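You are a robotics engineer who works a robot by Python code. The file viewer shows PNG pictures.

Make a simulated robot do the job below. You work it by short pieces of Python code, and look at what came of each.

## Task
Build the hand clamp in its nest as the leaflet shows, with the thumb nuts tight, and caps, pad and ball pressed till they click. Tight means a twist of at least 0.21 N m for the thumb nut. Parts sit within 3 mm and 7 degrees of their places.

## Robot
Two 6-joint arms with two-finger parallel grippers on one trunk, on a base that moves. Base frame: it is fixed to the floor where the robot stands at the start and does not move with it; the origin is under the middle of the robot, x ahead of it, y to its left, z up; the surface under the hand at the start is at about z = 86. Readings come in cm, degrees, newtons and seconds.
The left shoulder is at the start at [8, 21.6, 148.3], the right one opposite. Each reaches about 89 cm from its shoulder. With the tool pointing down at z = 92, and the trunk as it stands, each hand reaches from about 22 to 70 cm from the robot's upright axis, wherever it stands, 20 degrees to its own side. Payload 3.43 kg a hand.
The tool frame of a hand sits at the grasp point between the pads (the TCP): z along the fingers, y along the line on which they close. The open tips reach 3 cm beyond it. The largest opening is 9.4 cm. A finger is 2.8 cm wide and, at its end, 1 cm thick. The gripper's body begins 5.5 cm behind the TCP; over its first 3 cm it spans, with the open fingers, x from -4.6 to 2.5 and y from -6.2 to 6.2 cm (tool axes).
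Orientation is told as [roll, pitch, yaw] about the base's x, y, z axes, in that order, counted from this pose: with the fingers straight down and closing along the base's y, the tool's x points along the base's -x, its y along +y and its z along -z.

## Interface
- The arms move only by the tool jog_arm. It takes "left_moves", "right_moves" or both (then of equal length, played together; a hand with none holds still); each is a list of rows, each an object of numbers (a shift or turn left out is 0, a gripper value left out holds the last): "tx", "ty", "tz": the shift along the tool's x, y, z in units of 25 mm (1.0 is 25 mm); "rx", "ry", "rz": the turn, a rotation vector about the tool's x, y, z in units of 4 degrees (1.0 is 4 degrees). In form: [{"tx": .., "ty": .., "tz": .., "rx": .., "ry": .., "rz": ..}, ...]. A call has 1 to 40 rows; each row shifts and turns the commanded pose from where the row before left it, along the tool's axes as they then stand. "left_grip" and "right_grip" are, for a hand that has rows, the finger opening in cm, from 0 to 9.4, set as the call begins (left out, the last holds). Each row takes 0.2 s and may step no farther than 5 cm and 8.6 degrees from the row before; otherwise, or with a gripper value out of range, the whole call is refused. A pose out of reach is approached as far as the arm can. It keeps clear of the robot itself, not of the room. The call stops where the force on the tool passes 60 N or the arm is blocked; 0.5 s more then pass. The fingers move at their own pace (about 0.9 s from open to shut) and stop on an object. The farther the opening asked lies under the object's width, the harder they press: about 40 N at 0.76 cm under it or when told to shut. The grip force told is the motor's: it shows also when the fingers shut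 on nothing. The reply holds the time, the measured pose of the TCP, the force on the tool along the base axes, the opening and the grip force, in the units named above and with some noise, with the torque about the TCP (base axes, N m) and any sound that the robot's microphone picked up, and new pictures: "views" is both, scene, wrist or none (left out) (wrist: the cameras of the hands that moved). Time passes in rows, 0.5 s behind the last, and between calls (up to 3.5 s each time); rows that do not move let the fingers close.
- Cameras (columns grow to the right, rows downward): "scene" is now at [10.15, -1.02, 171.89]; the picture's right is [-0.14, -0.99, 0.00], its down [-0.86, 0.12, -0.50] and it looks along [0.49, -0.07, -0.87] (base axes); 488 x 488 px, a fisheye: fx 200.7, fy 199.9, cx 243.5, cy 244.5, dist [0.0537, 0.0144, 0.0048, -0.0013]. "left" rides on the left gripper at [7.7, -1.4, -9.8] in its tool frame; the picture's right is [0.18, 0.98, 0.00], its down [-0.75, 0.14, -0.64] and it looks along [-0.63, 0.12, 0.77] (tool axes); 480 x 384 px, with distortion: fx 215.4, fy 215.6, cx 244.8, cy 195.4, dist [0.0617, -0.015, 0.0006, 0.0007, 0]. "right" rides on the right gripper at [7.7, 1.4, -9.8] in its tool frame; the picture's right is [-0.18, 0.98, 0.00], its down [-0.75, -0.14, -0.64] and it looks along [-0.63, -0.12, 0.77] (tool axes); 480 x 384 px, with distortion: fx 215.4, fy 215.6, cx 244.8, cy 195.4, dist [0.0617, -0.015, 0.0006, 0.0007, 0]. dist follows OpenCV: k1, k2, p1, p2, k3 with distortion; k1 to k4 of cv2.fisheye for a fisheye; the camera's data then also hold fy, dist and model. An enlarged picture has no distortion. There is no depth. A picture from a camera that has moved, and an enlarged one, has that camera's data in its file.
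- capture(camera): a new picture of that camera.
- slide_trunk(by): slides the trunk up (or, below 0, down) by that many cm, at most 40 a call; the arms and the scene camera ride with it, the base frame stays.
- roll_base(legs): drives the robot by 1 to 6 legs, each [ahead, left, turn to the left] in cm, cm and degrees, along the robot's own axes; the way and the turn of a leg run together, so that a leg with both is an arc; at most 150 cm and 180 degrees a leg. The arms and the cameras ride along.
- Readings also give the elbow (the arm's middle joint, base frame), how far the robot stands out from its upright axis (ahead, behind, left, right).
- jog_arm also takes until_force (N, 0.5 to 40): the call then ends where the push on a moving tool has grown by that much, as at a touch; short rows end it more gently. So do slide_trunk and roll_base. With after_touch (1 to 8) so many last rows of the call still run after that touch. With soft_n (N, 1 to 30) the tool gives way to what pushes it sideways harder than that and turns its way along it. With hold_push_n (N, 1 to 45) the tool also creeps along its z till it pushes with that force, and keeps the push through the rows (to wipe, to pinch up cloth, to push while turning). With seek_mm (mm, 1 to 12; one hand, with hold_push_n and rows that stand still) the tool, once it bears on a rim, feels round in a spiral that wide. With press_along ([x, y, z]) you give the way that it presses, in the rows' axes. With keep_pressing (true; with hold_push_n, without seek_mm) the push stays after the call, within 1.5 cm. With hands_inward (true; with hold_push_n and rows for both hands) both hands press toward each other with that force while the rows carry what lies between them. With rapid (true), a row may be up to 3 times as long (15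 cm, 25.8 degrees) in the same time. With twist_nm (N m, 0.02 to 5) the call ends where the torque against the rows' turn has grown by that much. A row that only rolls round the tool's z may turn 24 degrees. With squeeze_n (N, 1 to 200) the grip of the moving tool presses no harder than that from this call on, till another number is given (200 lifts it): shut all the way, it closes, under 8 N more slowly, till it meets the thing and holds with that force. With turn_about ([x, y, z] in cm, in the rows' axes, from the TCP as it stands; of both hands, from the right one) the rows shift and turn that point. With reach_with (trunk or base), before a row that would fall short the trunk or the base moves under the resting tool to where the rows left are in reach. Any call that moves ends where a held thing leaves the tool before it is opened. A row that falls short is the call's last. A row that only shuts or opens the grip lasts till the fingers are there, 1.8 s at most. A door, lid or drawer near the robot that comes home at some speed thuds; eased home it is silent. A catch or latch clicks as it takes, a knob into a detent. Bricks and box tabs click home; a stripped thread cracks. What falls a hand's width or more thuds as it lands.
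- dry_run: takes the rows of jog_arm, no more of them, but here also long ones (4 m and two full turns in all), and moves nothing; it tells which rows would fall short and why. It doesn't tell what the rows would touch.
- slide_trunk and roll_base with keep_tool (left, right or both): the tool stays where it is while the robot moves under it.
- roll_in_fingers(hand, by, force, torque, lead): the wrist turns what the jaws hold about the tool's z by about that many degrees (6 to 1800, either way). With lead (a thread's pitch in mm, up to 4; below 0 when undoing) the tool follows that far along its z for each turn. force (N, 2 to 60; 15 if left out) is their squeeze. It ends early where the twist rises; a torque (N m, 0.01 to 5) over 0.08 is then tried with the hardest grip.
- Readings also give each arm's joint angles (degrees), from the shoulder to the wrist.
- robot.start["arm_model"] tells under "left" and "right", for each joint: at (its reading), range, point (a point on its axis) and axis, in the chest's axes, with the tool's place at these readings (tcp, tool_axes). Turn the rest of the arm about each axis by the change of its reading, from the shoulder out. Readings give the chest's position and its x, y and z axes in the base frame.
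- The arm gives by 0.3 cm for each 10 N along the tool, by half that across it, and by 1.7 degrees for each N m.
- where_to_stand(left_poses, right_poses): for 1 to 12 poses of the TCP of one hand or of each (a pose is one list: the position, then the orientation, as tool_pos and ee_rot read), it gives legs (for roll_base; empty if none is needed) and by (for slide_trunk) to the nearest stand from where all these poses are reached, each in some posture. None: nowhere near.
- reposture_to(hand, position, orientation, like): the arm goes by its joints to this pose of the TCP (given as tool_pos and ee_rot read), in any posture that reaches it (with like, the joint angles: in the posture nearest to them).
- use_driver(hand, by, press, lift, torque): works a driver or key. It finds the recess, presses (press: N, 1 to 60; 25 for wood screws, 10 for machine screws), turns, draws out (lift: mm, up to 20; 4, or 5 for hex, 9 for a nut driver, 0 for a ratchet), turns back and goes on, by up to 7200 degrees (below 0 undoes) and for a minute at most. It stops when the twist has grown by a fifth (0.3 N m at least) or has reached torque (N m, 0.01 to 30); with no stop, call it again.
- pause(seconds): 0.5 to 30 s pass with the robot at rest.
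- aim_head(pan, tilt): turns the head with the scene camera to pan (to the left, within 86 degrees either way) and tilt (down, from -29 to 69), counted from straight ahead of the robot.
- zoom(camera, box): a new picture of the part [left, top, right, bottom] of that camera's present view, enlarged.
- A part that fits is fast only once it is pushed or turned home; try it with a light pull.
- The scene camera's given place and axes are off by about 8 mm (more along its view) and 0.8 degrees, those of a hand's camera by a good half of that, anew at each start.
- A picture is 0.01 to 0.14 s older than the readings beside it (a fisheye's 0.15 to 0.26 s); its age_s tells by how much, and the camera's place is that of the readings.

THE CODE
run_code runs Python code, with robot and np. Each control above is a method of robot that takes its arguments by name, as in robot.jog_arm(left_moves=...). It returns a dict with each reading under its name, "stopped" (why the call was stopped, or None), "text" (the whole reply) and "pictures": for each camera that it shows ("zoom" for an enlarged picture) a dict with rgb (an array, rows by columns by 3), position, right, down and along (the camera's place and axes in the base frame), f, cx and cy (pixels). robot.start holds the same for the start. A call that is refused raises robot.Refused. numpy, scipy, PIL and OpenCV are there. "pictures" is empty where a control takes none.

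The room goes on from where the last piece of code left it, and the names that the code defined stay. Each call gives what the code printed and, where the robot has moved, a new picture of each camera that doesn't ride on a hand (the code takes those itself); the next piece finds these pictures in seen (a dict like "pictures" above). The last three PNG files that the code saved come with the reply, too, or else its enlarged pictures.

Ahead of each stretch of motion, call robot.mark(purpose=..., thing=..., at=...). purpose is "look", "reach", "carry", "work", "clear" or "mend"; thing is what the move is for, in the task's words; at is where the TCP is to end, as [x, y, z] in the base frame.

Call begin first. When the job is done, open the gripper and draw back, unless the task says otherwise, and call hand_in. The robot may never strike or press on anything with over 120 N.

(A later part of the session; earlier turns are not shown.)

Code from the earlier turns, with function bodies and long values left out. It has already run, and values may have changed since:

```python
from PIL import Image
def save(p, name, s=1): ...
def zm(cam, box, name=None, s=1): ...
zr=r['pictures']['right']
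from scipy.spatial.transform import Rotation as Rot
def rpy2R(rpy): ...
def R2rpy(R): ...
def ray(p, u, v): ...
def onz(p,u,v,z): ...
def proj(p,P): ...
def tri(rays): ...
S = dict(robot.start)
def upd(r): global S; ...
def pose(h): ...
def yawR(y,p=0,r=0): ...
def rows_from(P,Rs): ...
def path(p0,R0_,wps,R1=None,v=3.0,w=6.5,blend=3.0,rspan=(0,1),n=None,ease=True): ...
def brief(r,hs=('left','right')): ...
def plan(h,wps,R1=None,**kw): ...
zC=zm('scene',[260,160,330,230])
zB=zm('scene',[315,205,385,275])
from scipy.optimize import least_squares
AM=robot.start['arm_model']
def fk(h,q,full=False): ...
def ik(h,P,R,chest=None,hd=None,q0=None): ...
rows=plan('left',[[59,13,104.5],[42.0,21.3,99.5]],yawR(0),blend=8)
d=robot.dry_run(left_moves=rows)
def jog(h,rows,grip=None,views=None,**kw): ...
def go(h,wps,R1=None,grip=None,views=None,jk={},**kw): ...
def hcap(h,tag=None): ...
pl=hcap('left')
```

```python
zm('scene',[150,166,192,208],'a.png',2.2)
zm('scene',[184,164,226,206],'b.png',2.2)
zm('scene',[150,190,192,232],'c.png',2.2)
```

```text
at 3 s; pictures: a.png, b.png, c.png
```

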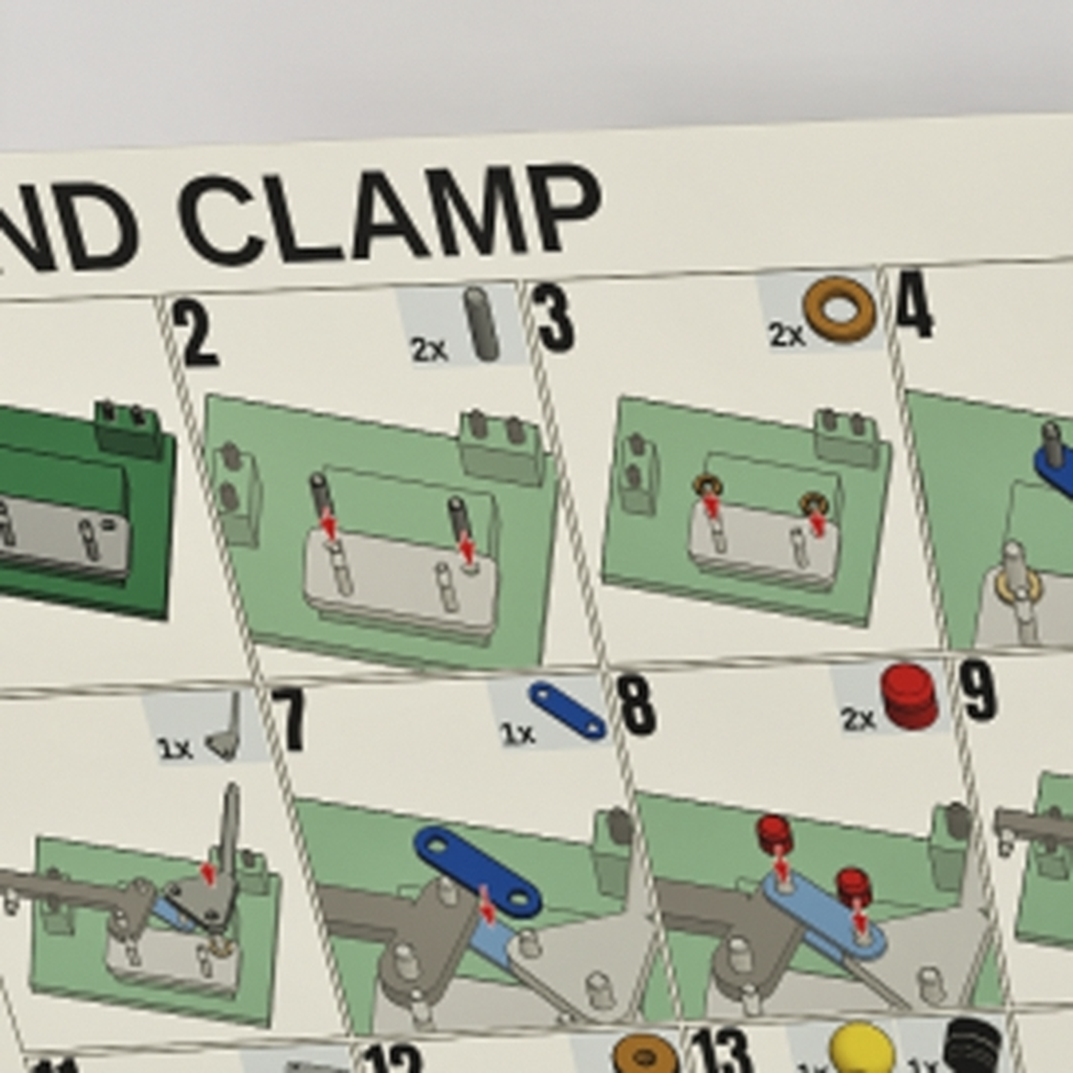

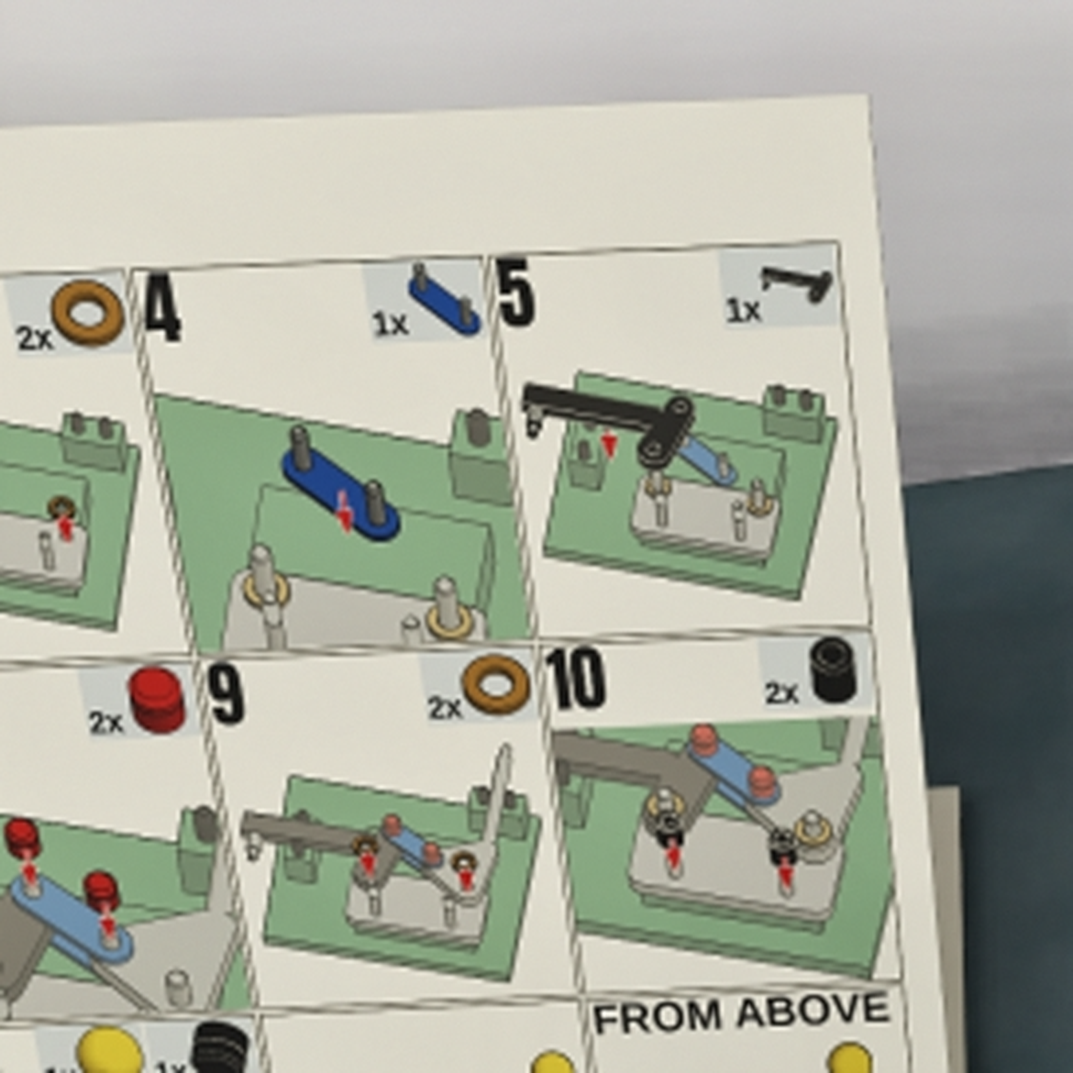

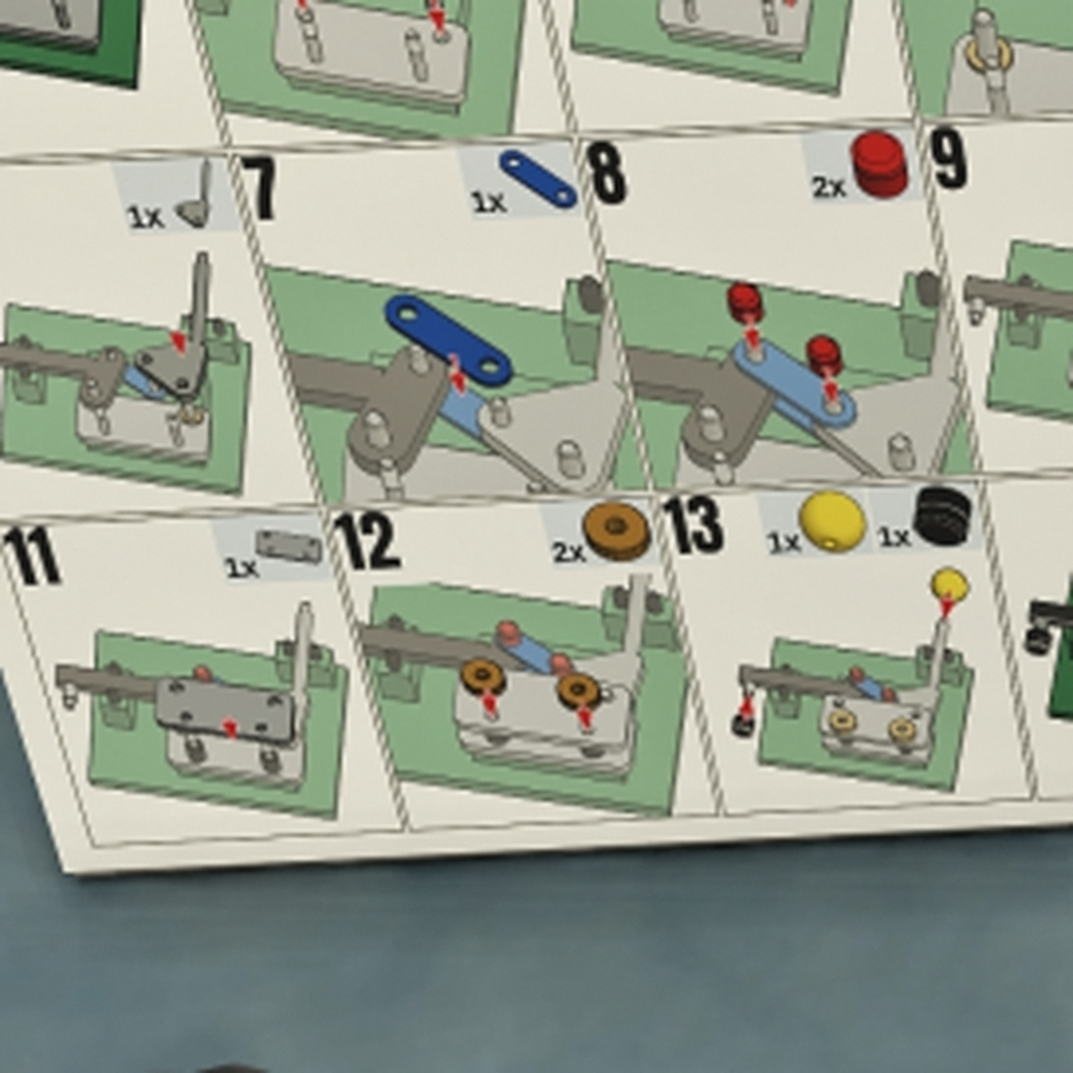

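```python
zm('scene',[184,188,226,230],'a.png',2.2)
zm('scene',[170,166,204,200],'b.png',2.2)
zN=zm('scene',[240,218,298,276],'c.png',2.2)
```

```text
at 3 s; pictures: a.png, b.png, c.png
```

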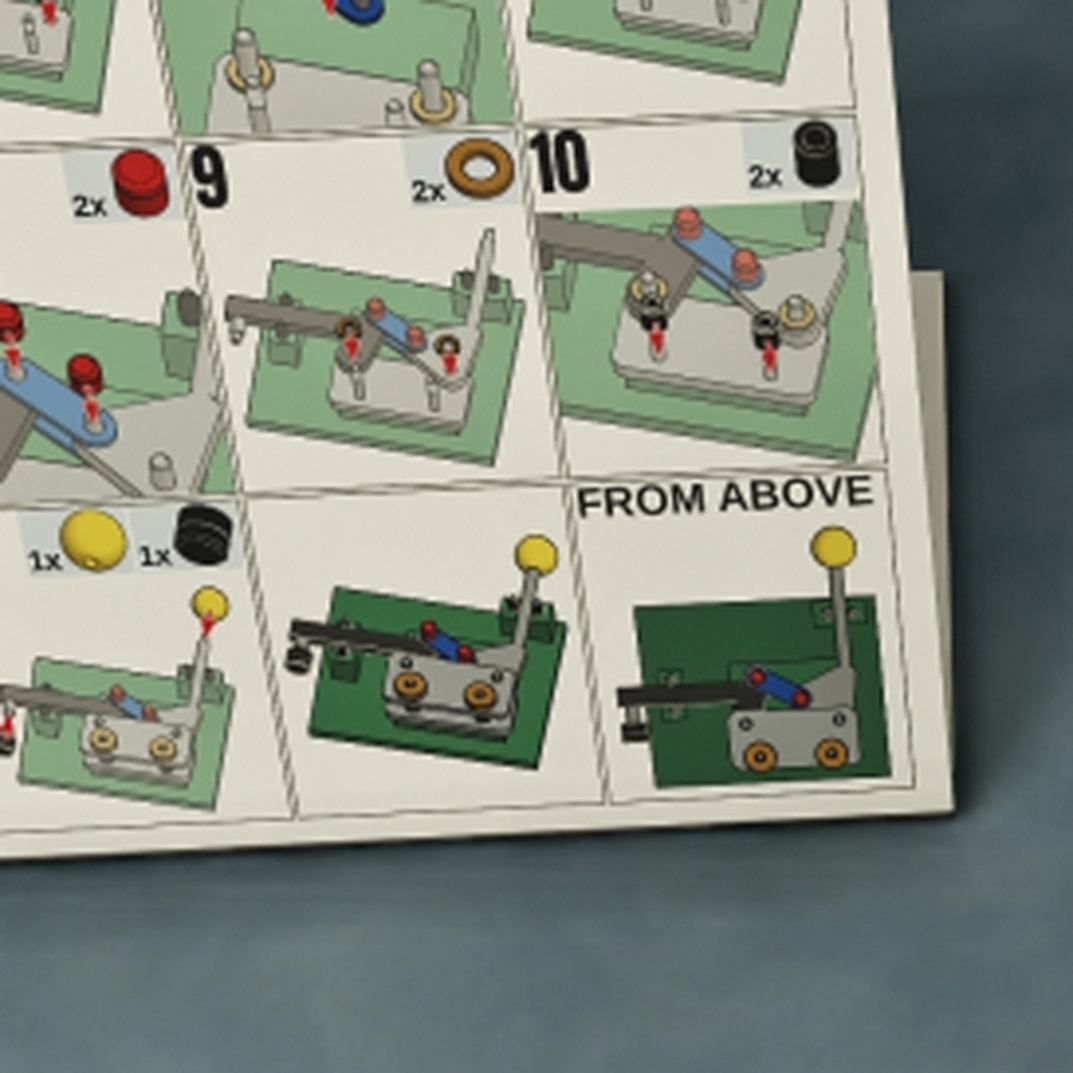

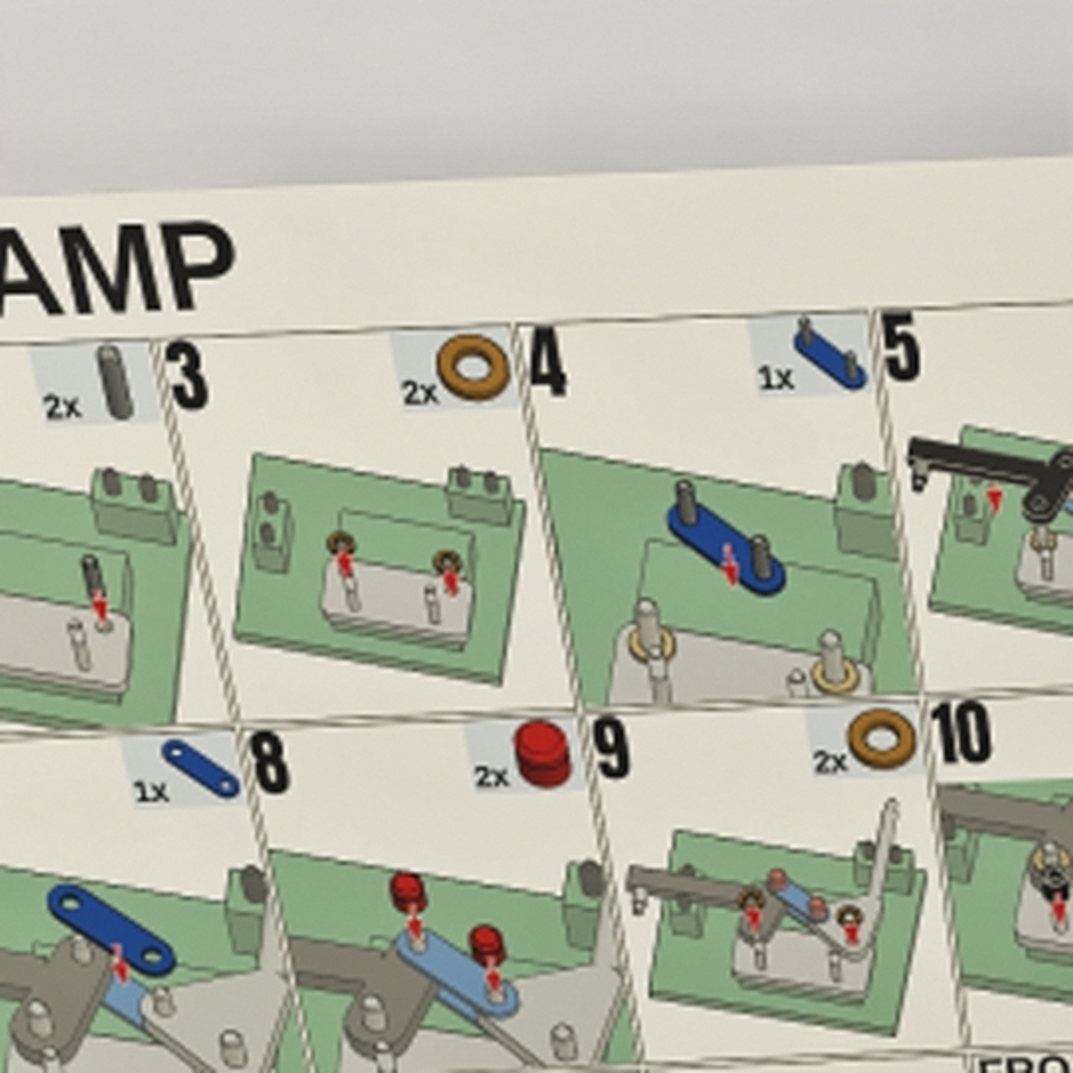

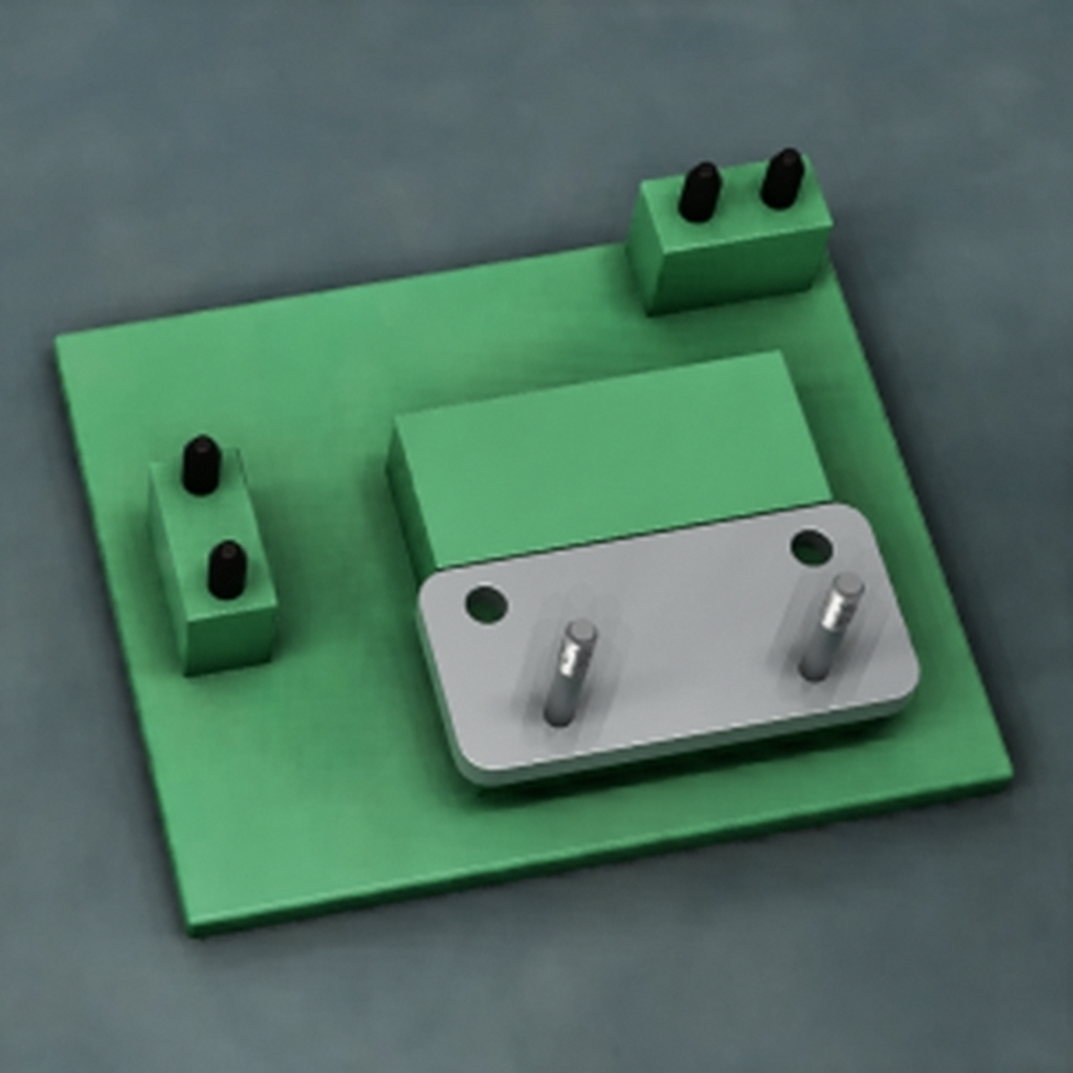

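```python
print(S['stands out'],S['left_elbow'],S['robot x, y, heading'],S['chest position'])
for P in ([98,-45,90,0,0,90],[98,-45,90,0,0,-90],[98,-45,90,0,-25,0],[104,-45,90,0,0,0],[110,-45,100,0,0,0],[81,-39,89.5,0,0,0],[90,-42,89.5,0,0,0]):
    print(P,robot.where_to_stand(right_poses=[P])['text'].replace('\n',' '))
print(robot.where_to_stand(right_poses=[[98,-45,90,0,0,90],[56,-14,93,0,0,90]])['text'])
for r_ in (20,24,28,32,36,40,45,50,55,58):
    zs=[z for z in np.arange(86,120,0.5) if (lambda a:a[1]<0.05 and a[2]>1 and a[0][3]>20)(ik('left',[8+r_,21.6,z],yawR(0)))]
    print(r_,zs[0] if zs else None,zs[-1] if zs else None)
```

```text
[55.8, 33.2, 30.4, 46.2] [11.2, 21.5, 111.84] [-0.12, -0.05, -0.1] [0.15, -0.05, 148.19]
[98, -45, 90, 0, 0, 90] legs: [[22.5, -22.5, 0.0], [0.0, 0.0, 15.0]] by: -30.0
[98, -45, 90, 0, 0, -90] legs: [[22.5, -22.5, 0.0], [0.0, 0.0, 15.0]] by: -30.0
[98, -45, 90, 0, -25, 0] legs: [[22.5, -22.5, 0.0], [0.0, 0.0, 15.0]] by: -30.0
[104, -45, 90, 0, 0, 0] legs: None by: None
[110, -45, 100, 0, 0, 0] legs: None by: None
[81, -39, 89.5, 0, 0, 0] legs: [[22.5, -15.0, 0.0], [0.0, 0.0, 15.0]] by: -10.0
[90, -42, 89.5, 0, 0, 0] legs: [[22.5, -22.5, 0.0], [0.0, 0.0, 15.0]] by: -20.0
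legs: None
by: None
20 86.0 102.0
24 86.0 101.0
28 86.0 100.5
32 86.0 100.5
36 86.0 101.0
40 86.0 102.0
45 86.0 103.5
50 86.0 106.0
55 87.5 110.0
58 91.5 113.0
at 3 s; pictures: scene
```

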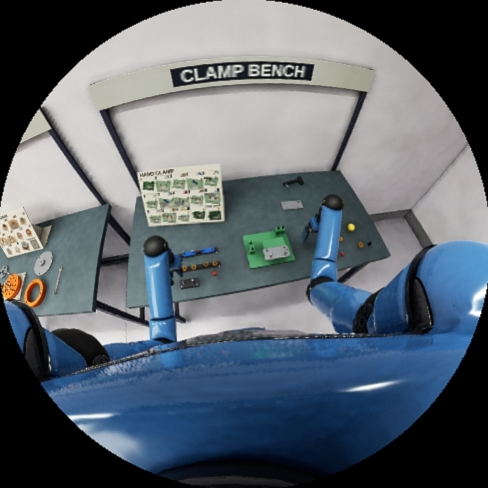

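```python
FULL={}
def zat(h,P,mag=5,name=None,s=2,ref=None):
    """enlarged picture centred on base-frame point P (or pixel if len 2)"""
    if ref is None:
        ref=robot.capture(camera=h)['pictures'][h]
    u,v=(proj(ref,P)[0] if len(P)==3 else P)
    H,W=ref['rgb'].shape[:2]; w=W/mag/2; hh=H/mag/2
    u=min(max(u,w),W-w); v=min(max(v,hh),H-hh)
    r=robot.zoom(camera=h,box=[int(round(u-w)),int(round(v-hh)),int(round(u+w)),int(round(v+hh))])
    z=dict(r['pictures']['zoom']); z['h']=h
    if h!='scene': z['tp'],z['tR']=pose(h)
    if name: save(z,name,s)
    return z
r=robot.capture(camera='left'); print(r['text']); 
for i in range(4):
    p=robot.capture(camera='left')['pictures']['left']; print(p['position'],p['along']*100,p['right']*100)
a1=zat('left',(215,105),4,'a.png'); print(a1['rgb'].shape,{k:v for k,v in a1.items() if k!='rgb'})
a2=zat('left',(130,165),4,'b.png')
sL=zat('scene',[48,14,87],7,'c.png')
print(onz(seen['scene'],260,331,86))
for P in ([0,-120,100,0,0,0],[-30,-100,100,0,0,0],[70,-130,100,0,0,0]): print(P,robot.where_to_stand(right_poses=[P])['text'].replace('\n',' '))
```

```text
taken
[ 34.36  19.78 109.39] [ 63.27  11.75 -76.54] [-18.44  98.28  -0.16]
[ 34.36  19.78 109.39] [ 63.27  11.75 -76.54] [-18.44  98.28  -0.16]
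[ 34.36  19.78 109.39] [ 63.27  11.75 -76.54] [-18.44  98.28  -0.16]
[ 34.36  19.78 109.39] [ 63.27  11.75 -76.54] [-18.44  98.28  -0.16]
(384, 480, 3) {'position': array([ 34.36,  19.78, 109.39]), 'right': array([-0.18,  0.98, -0.  ]), 'down': array([0.75, 0.14, 0.64]), 'along': array([ 0.63,  0.12, -0.77]), 'f': 869.3, 'cx': 358.5, 'cy': 549.7, 'age_s': 0.036, 'h': 'left', 'tp': array([42.09, 21.24, 99.55]), 'tR': array([[-1.,  0.,  0.],
       [ 0.,  1., -0.],
       [-0., -0., -1.]])}
[17.12 -8.88 86.  ]
[0, -120, 100, 0, 0, 0] legs: [[0.0, -52.5, 0.0]] by: 0.0
[-30, -100, 100, 0, 0, 0] legs: [[-30.0, -37.5, 0.0]] by: 0.0
[70, -130, 100, 0, 0, 0] legs: [[15.0, -105.0, 0.0]] by: 0.0
at 3 s; pictures: scene, a.png, b.png, c.png
```

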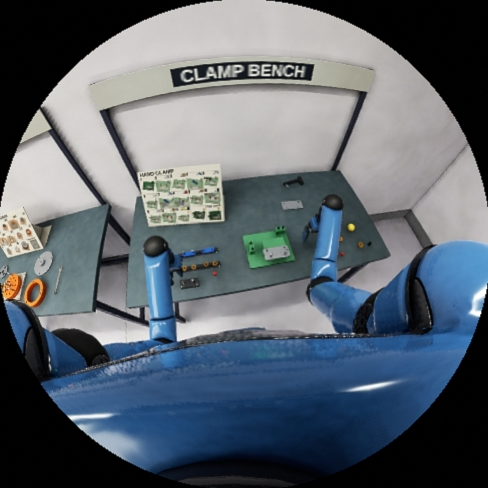

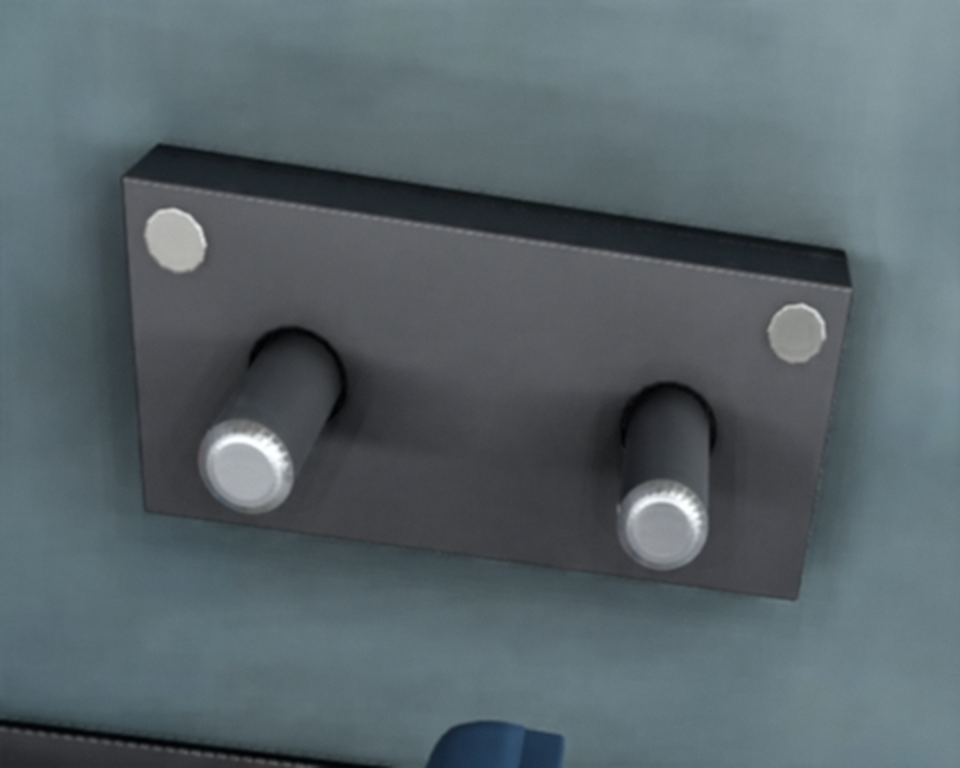

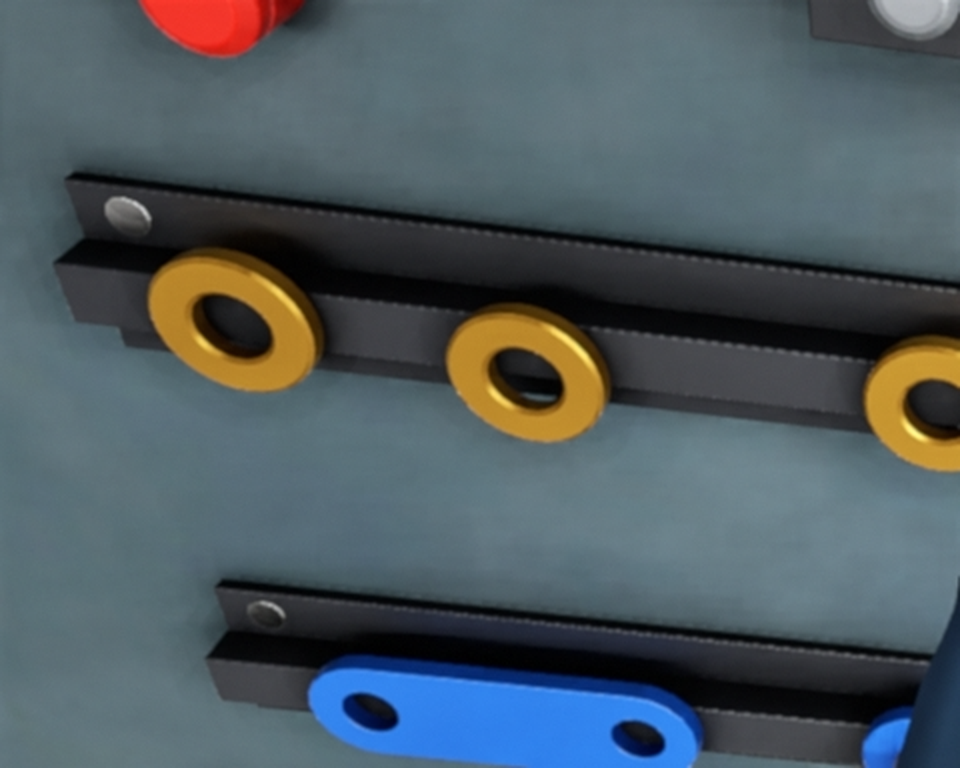

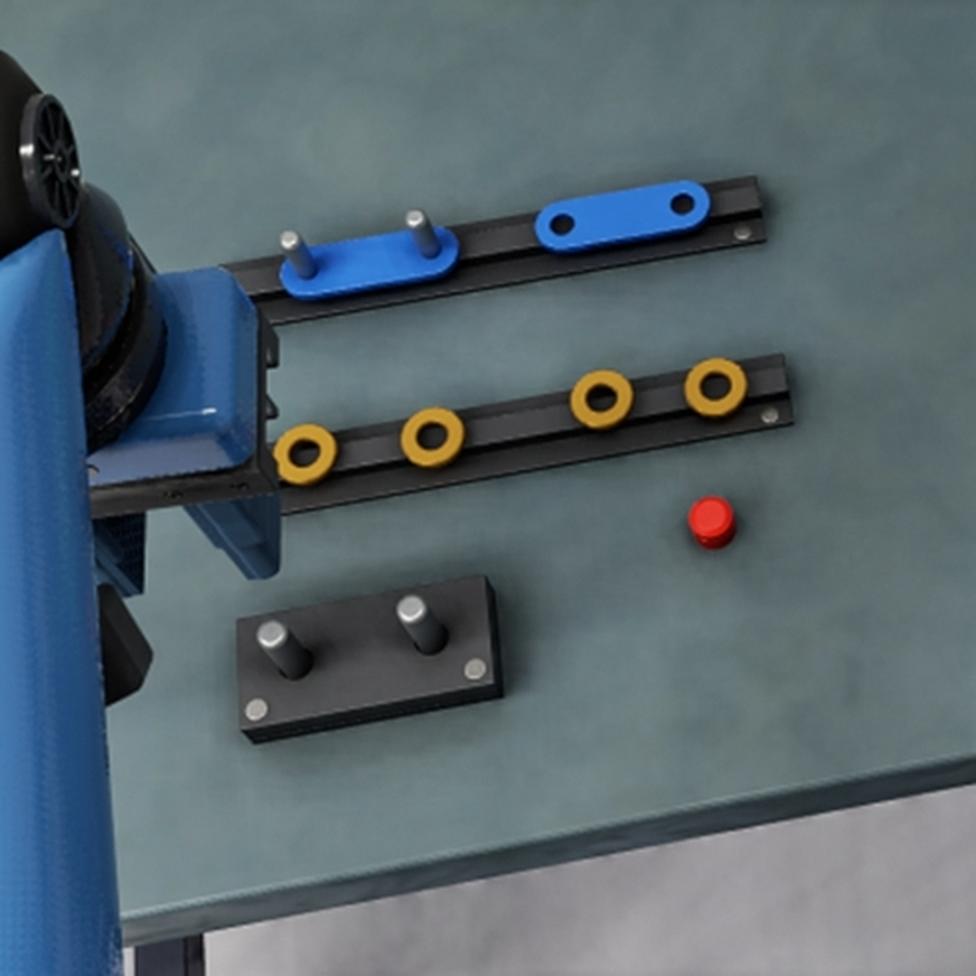

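```python
from scipy import ndimage as ndi
from PIL import ImageDraw
CAL={'left':np.zeros(6),'right':np.zeros(6),'scene':np.zeros(6)}
def cc(p,cal=None):
    """picture with the camera's corrected place"""
    if cal is None: cal=CAL[p['h']]
    Rc=np.stack([p['right'],p['down'],p['along']],1).astype(float)
    U,_,Vt=np.linalg.svd(Rc); Rc=U@Vt
    q=dict(p); q['position']=np.array(p['position'])+Rc@cal[:3]
    R2=Rc@Rot.from_rotvec(cal[3:],degrees=True).as_matrix()
    q['right'],q['down'],q['along']=R2.T
    return q
def px(u,v,s=2): return ((u+.5)/s-.5,(v+.5)/s-.5)
def vert(p,uv,xy):
    o,d=ray(p,*uv); t=(np.array(xy[:2])-o[:2])@d[:2]/(d[:2]@d[:2]); return o+t*d
def sample(p,P):
    uv=proj(p,P); im=p['rgb'].astype(float)
    return np.stack([ndi.map_coordinates(im[...,c],[uv[:,1],uv[:,0]],order=1,mode='nearest') for c in range(3)],1)
def fitc(p,c,r,z=None,win=0.12,arc=None,sign=0,w=None,it=4,fixr=False,nrm=None):
    """fit a level circle to edges; returns centre (at height z), radius, rms, points"""
    q=cc(p); c=np.array(c,float)
    if z is not None: c=np.r_[c[:2],z]
    if nrm is None: e1,e2=np.array([1.,0,0]),np.array([0,1.,0])
    else:
        nrm=np.array(nrm,float)/np.linalg.norm(nrm); e1=np.cross([0,0,1.] if abs(nrm[2])<.9 else [0,1.,0],nrm); e1/=np.linalg.norm(e1); e2=np.cross(nrm,e1)
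    th=np.radians(np.arange(0,360,4) if arc is None else np.concatenate([np.arange(a,b,3) for a,b in (arc if hasattr(arc[0],'__len__') else [arc])]))
    D=np.outer(np.cos(th),e1)+np.outer(np.sin(th),e2)
    for k in range(it):
        wn=win*(1 if k<2 else 0.5); ss=np.arange(-wn-0.03,wn+0.03,0.004)
        P=c+D[:,None,:]*(r+ss)[None,:,None]
        I=sample(q,P.reshape(-1,3)).reshape(len(th),len(ss),3)
        G=ndi.gaussian_filter1d(I,3,axis=1,order=1,mode='nearest')
        if w is not None: g=G@np.array(w,float); g=np.abs(g) if sign==0 else g*sign
        elif sign==0: g=np.linalg.norm(G,axis=2)
        else: g=G.sum(2)*sign
        g[:,np.abs(ss)>wn]=-1e9; j=g.argmax(1); rr=r+ss[j]
        X=np.stack([rr*np.cos(th),rr*np.sin(th)],1); pts=c+D*rr[:,None]
        s=least_squares(lambda x:np.hypot(X[:,0]-x[0],X[:,1]-x[1])-(r if fixr else x[2]),[0,0,r],loss='cauchy',f_scale=0.012)
        c=c+s.x[0]*e1+s.x[1]*e2
        if not fixr: r=s.x[2]
    return dict(c=c,r=r,rms=float(np.median(np.abs(s.fun))),pts=pts,uv=proj(q,c)[0],p=p,e=(e1,e2))
def show(p,name,fits=(),pts=(),circ=(),lines=(),s=2):
    q=cc(p); im=Image.fromarray(p['rgb']).resize((p['rgb'].shape[1]*s,p['rgb'].shape[0]*s),Image.LANCZOS); d=ImageDraw.Draw(im)
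    T=lambda P:(proj(q,P)+.5)*s-.5
    th=np.radians(np.arange(0,360,10))
    for f in fits:
        for u,v in T(f['c']+f['r']*(np.outer(np.cos(th),f['e'][0])+np.outer(np.sin(th),f['e'][1]))): d.ellipse([u-1,v-1,u+1,v+1],fill=(255,0,255))
        u,v=T(f['c'])[0]; d.ellipse([u-1,v-1,u+1,v+1],fill=(255,0,255))
    for c,r in circ:
        for u,v in T(np.array(c)+r*np.stack([np.cos(th),np.sin(th),0*th],1)): d.ellipse([u-1,v-1,u+1,v+1],fill=(0,255,255))
    for P in pts:
        u,v=T(P)[0]; d.line([u-6,v,u+6,v],fill=(255,0,0)); d.line([u,v-6,u,v+6],fill=(255,0,0))
    for L in lines:
        d.line([tuple(x) for x in T(np.array(L))],fill=(255,255,0))
    if name: im.save(name)
    return im
c0=onz(a1,*px(160,144),86); ct=vert(a1,px(123,178),c0); print(c0,ct)
c0=onz(a1,*px(845,251),86); ct2=vert(a1,px(851,289),c0); print(c0,ct2)
for b,t in (((669,429),(663,528)),((297,375),(245,470))):
    B=onz(a1,*px(*b),ct[2]); print(B,vert(a1,px(*t),B))
f1=fitc(a1,onz(a1,*px(663,528),90),0.36,win=0.06); f2=fitc(a1,onz(a1,*px(245,470),90),0.36,win=0.06)
f3=fitc(a1,onz(a1,*px(176,240),87.5),0.36); f4=fitc(a1,onz(a1,*px(797,333),87.5),0.36)
for f in (f1,f2,f3,f4): print(f['c'],round(f['r'],3),round(f['rms'],3))
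show(a1,'a.png',[f1,f2,f3,f4]);
a3=zat('left',(210,170),4,'b.png')
a4=zat('left',(100,125),4,'c.png')
a5=zat('left',(140,200),4)
```

```text
[40.18 14.01 86.  ] [40.18 14.02 87.7 ]
[39.82 22.38 86.  ] [39.83 22.37 87.63]
[41.8  20.53 87.7 ] [41.8  20.54 90.81]
[41.99 16.01 87.7 ] [42.   16.03 90.8 ]
[42.19 20.56 90.  ] 0.363 0.007
[42.34 15.86 90.  ] 0.414 0.004
[40.79 14.54 87.5 ] 0.344 0.002
[40.46 21.85 87.5 ] 0.34 0.002
at 3 s; pictures: a.png, b.png, c.png
```

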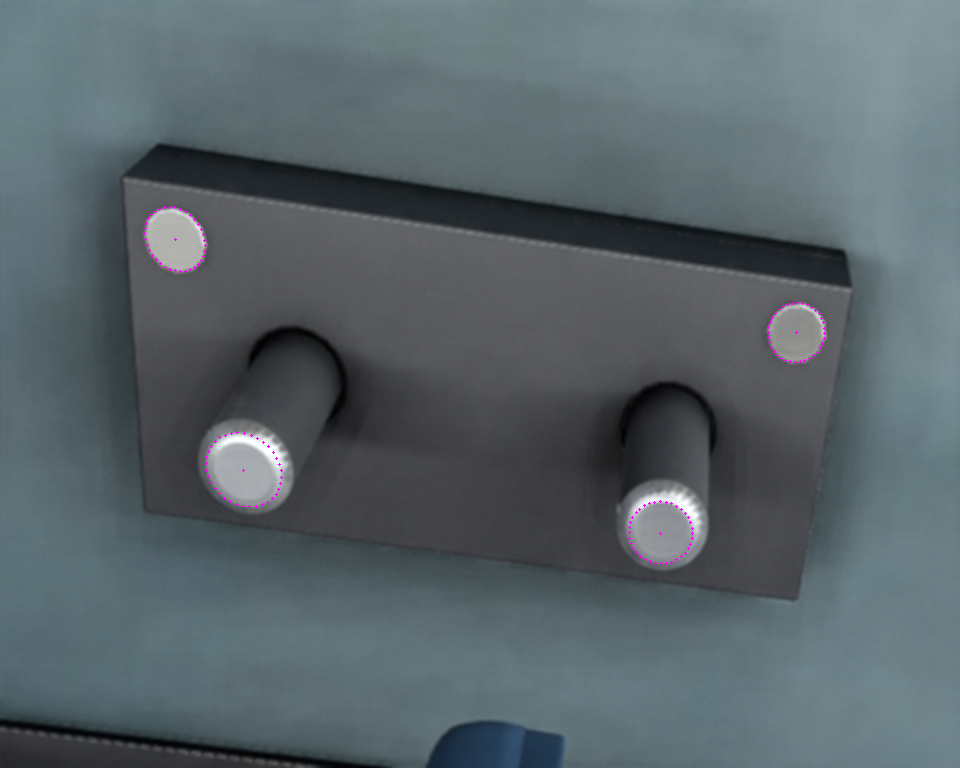

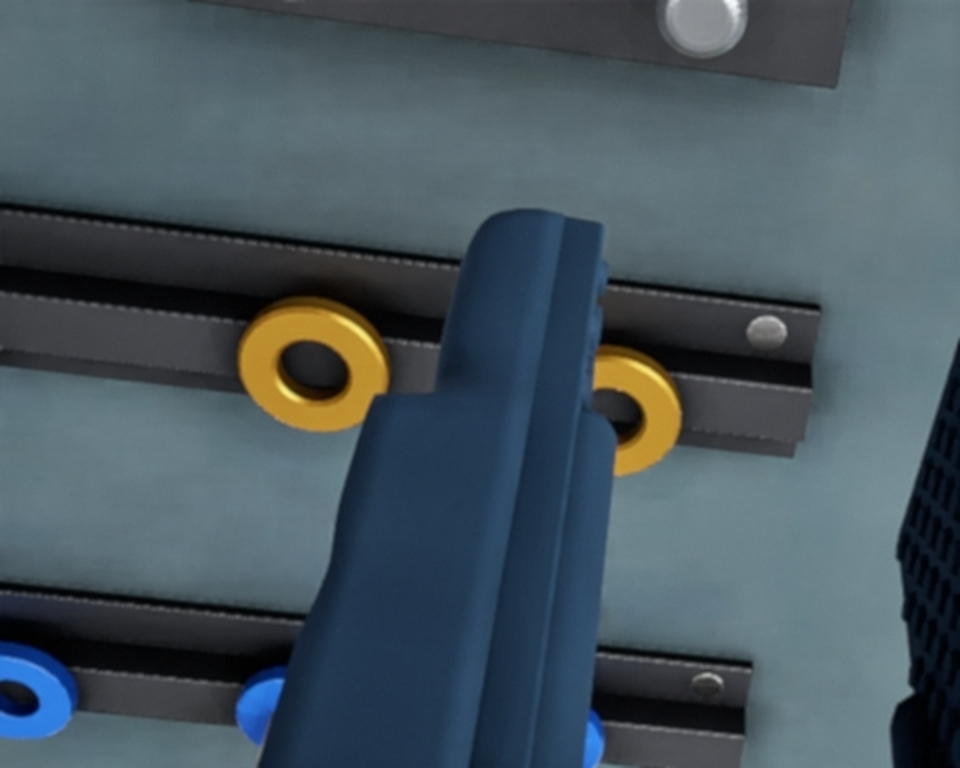

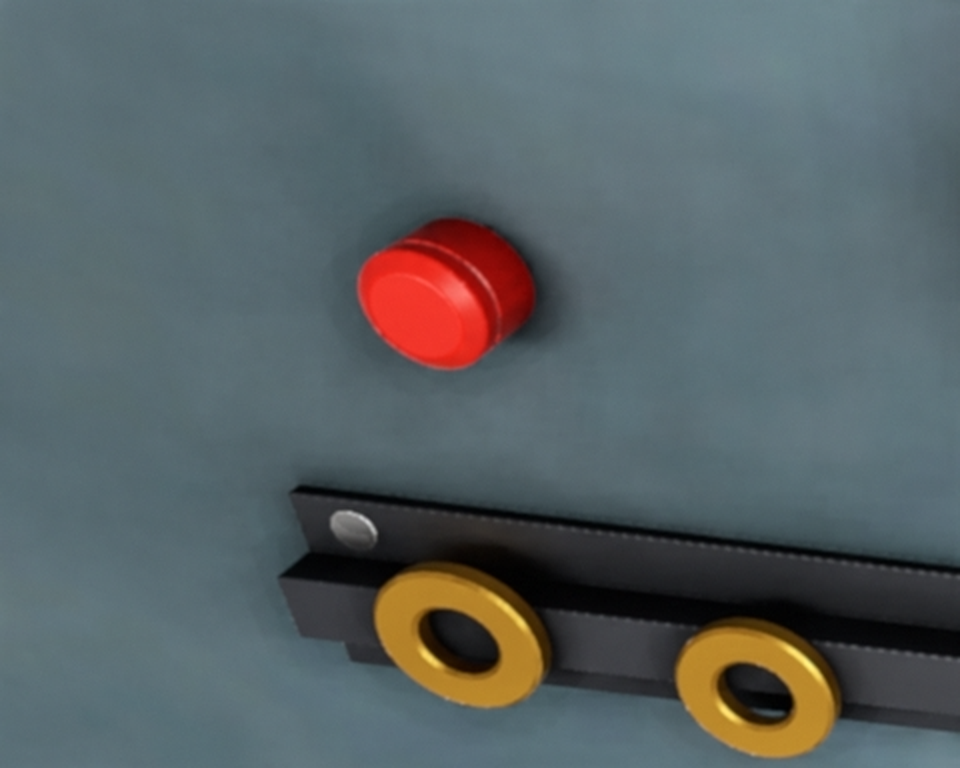

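```python
def t2b(p,P): return p['tp']+np.atleast_2d(np.array(P,float))@p['tR'].T
fa=zat('left',(250,180),4)
w=2.93/2
pts=[t2b(fa,[sx*1.4,sy*w,3])[0] for sx in (-1,0,1) for sy in (-1,1)]
show(fa,'a.png',pts=pts)
fr=robot.capture(camera='right')['pictures']['right']
fr1=zat('right',(165,180),5); fr2=zat('right',(335,155),5)
w=4.7
show(fr1,'b.png',pts=[t2b(fr1,[sx*1.4,-w,3])[0] for sx in (-1,0,1)]);show(fr2,'c.png',pts=[t2b(fr1,[sx*1.4,w,3])[0] for sx in (-1,0,1)]);
```

```text
at 3 s; pictures: a.png, b.png, c.png
```

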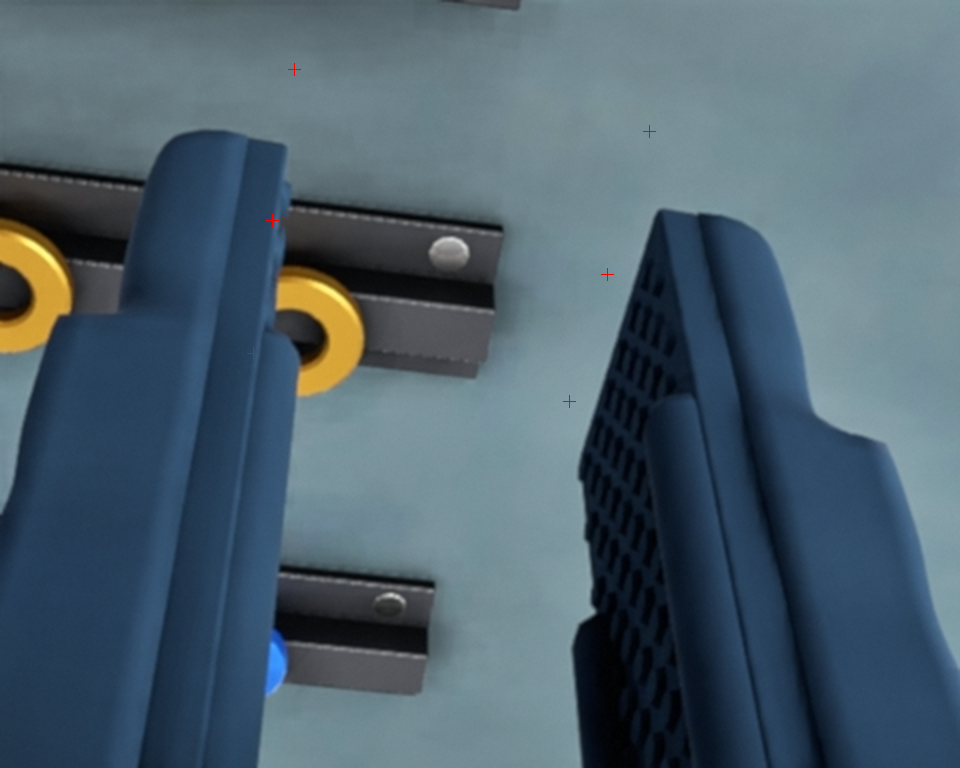

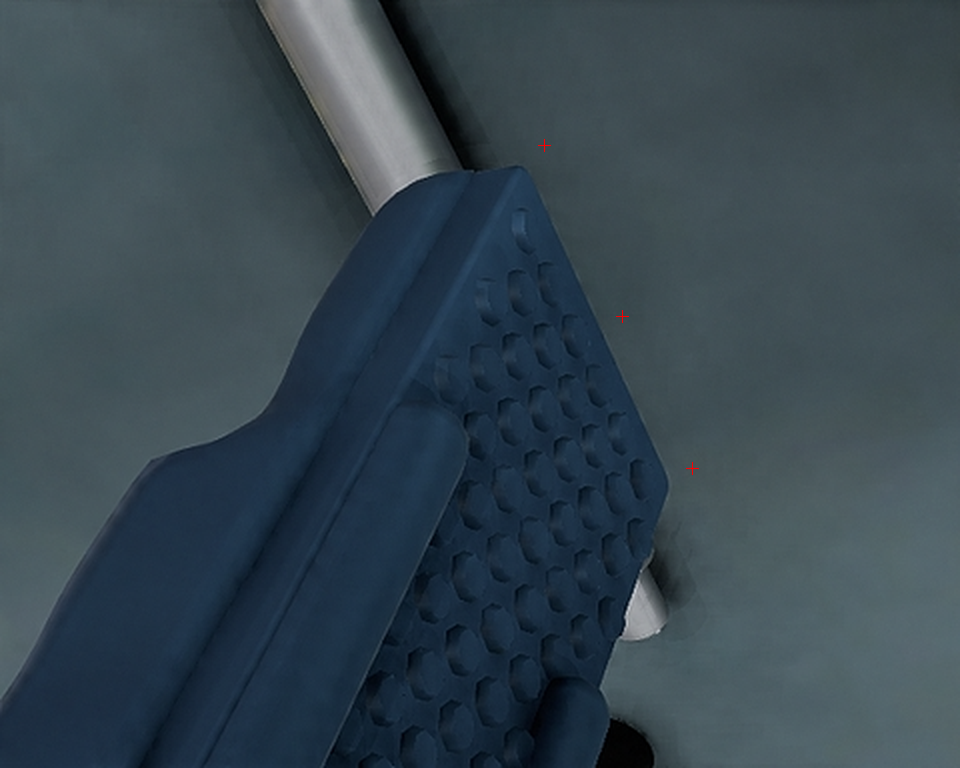

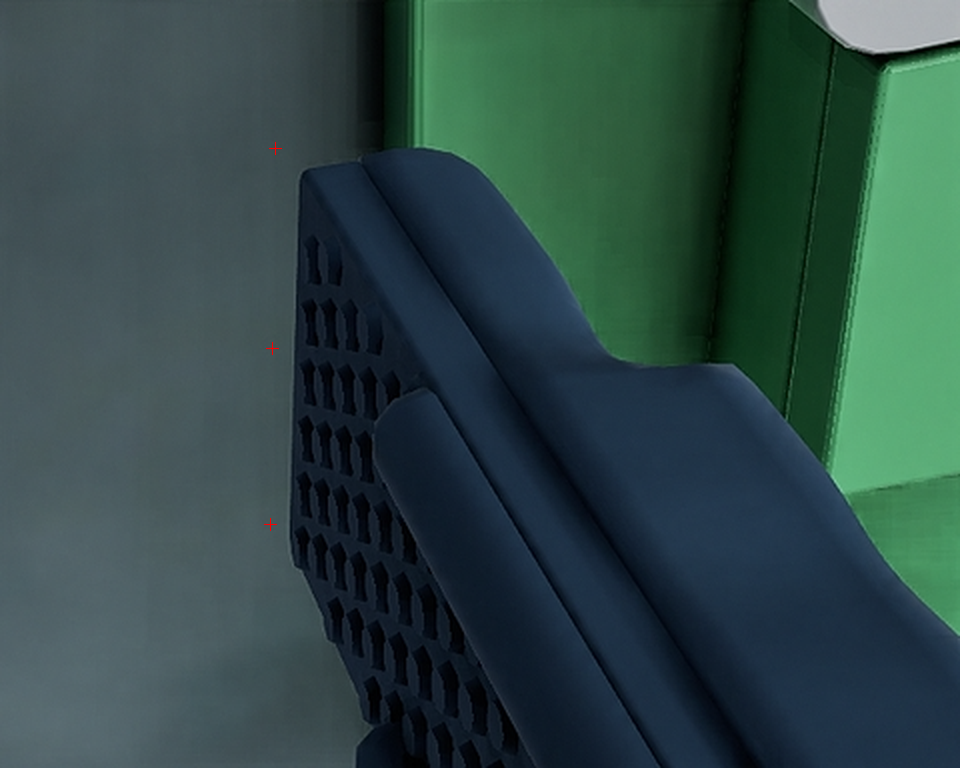

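```python
sl1=zat('left',(155,268),4,'a.png'); sl2=zat('left',(358,290),4,'b.png')
sr1=zat('right',(123,280),4); sr2=zat('right',(342,258),4)
im=np.concatenate([sr1['rgb'],sr2['rgb']],1); save(np.clip(im*2.0,0,255).astype(np.uint8),'c.png',1.5)
```

```text
at 3 s; pictures: a.png, b.png, c.png
```

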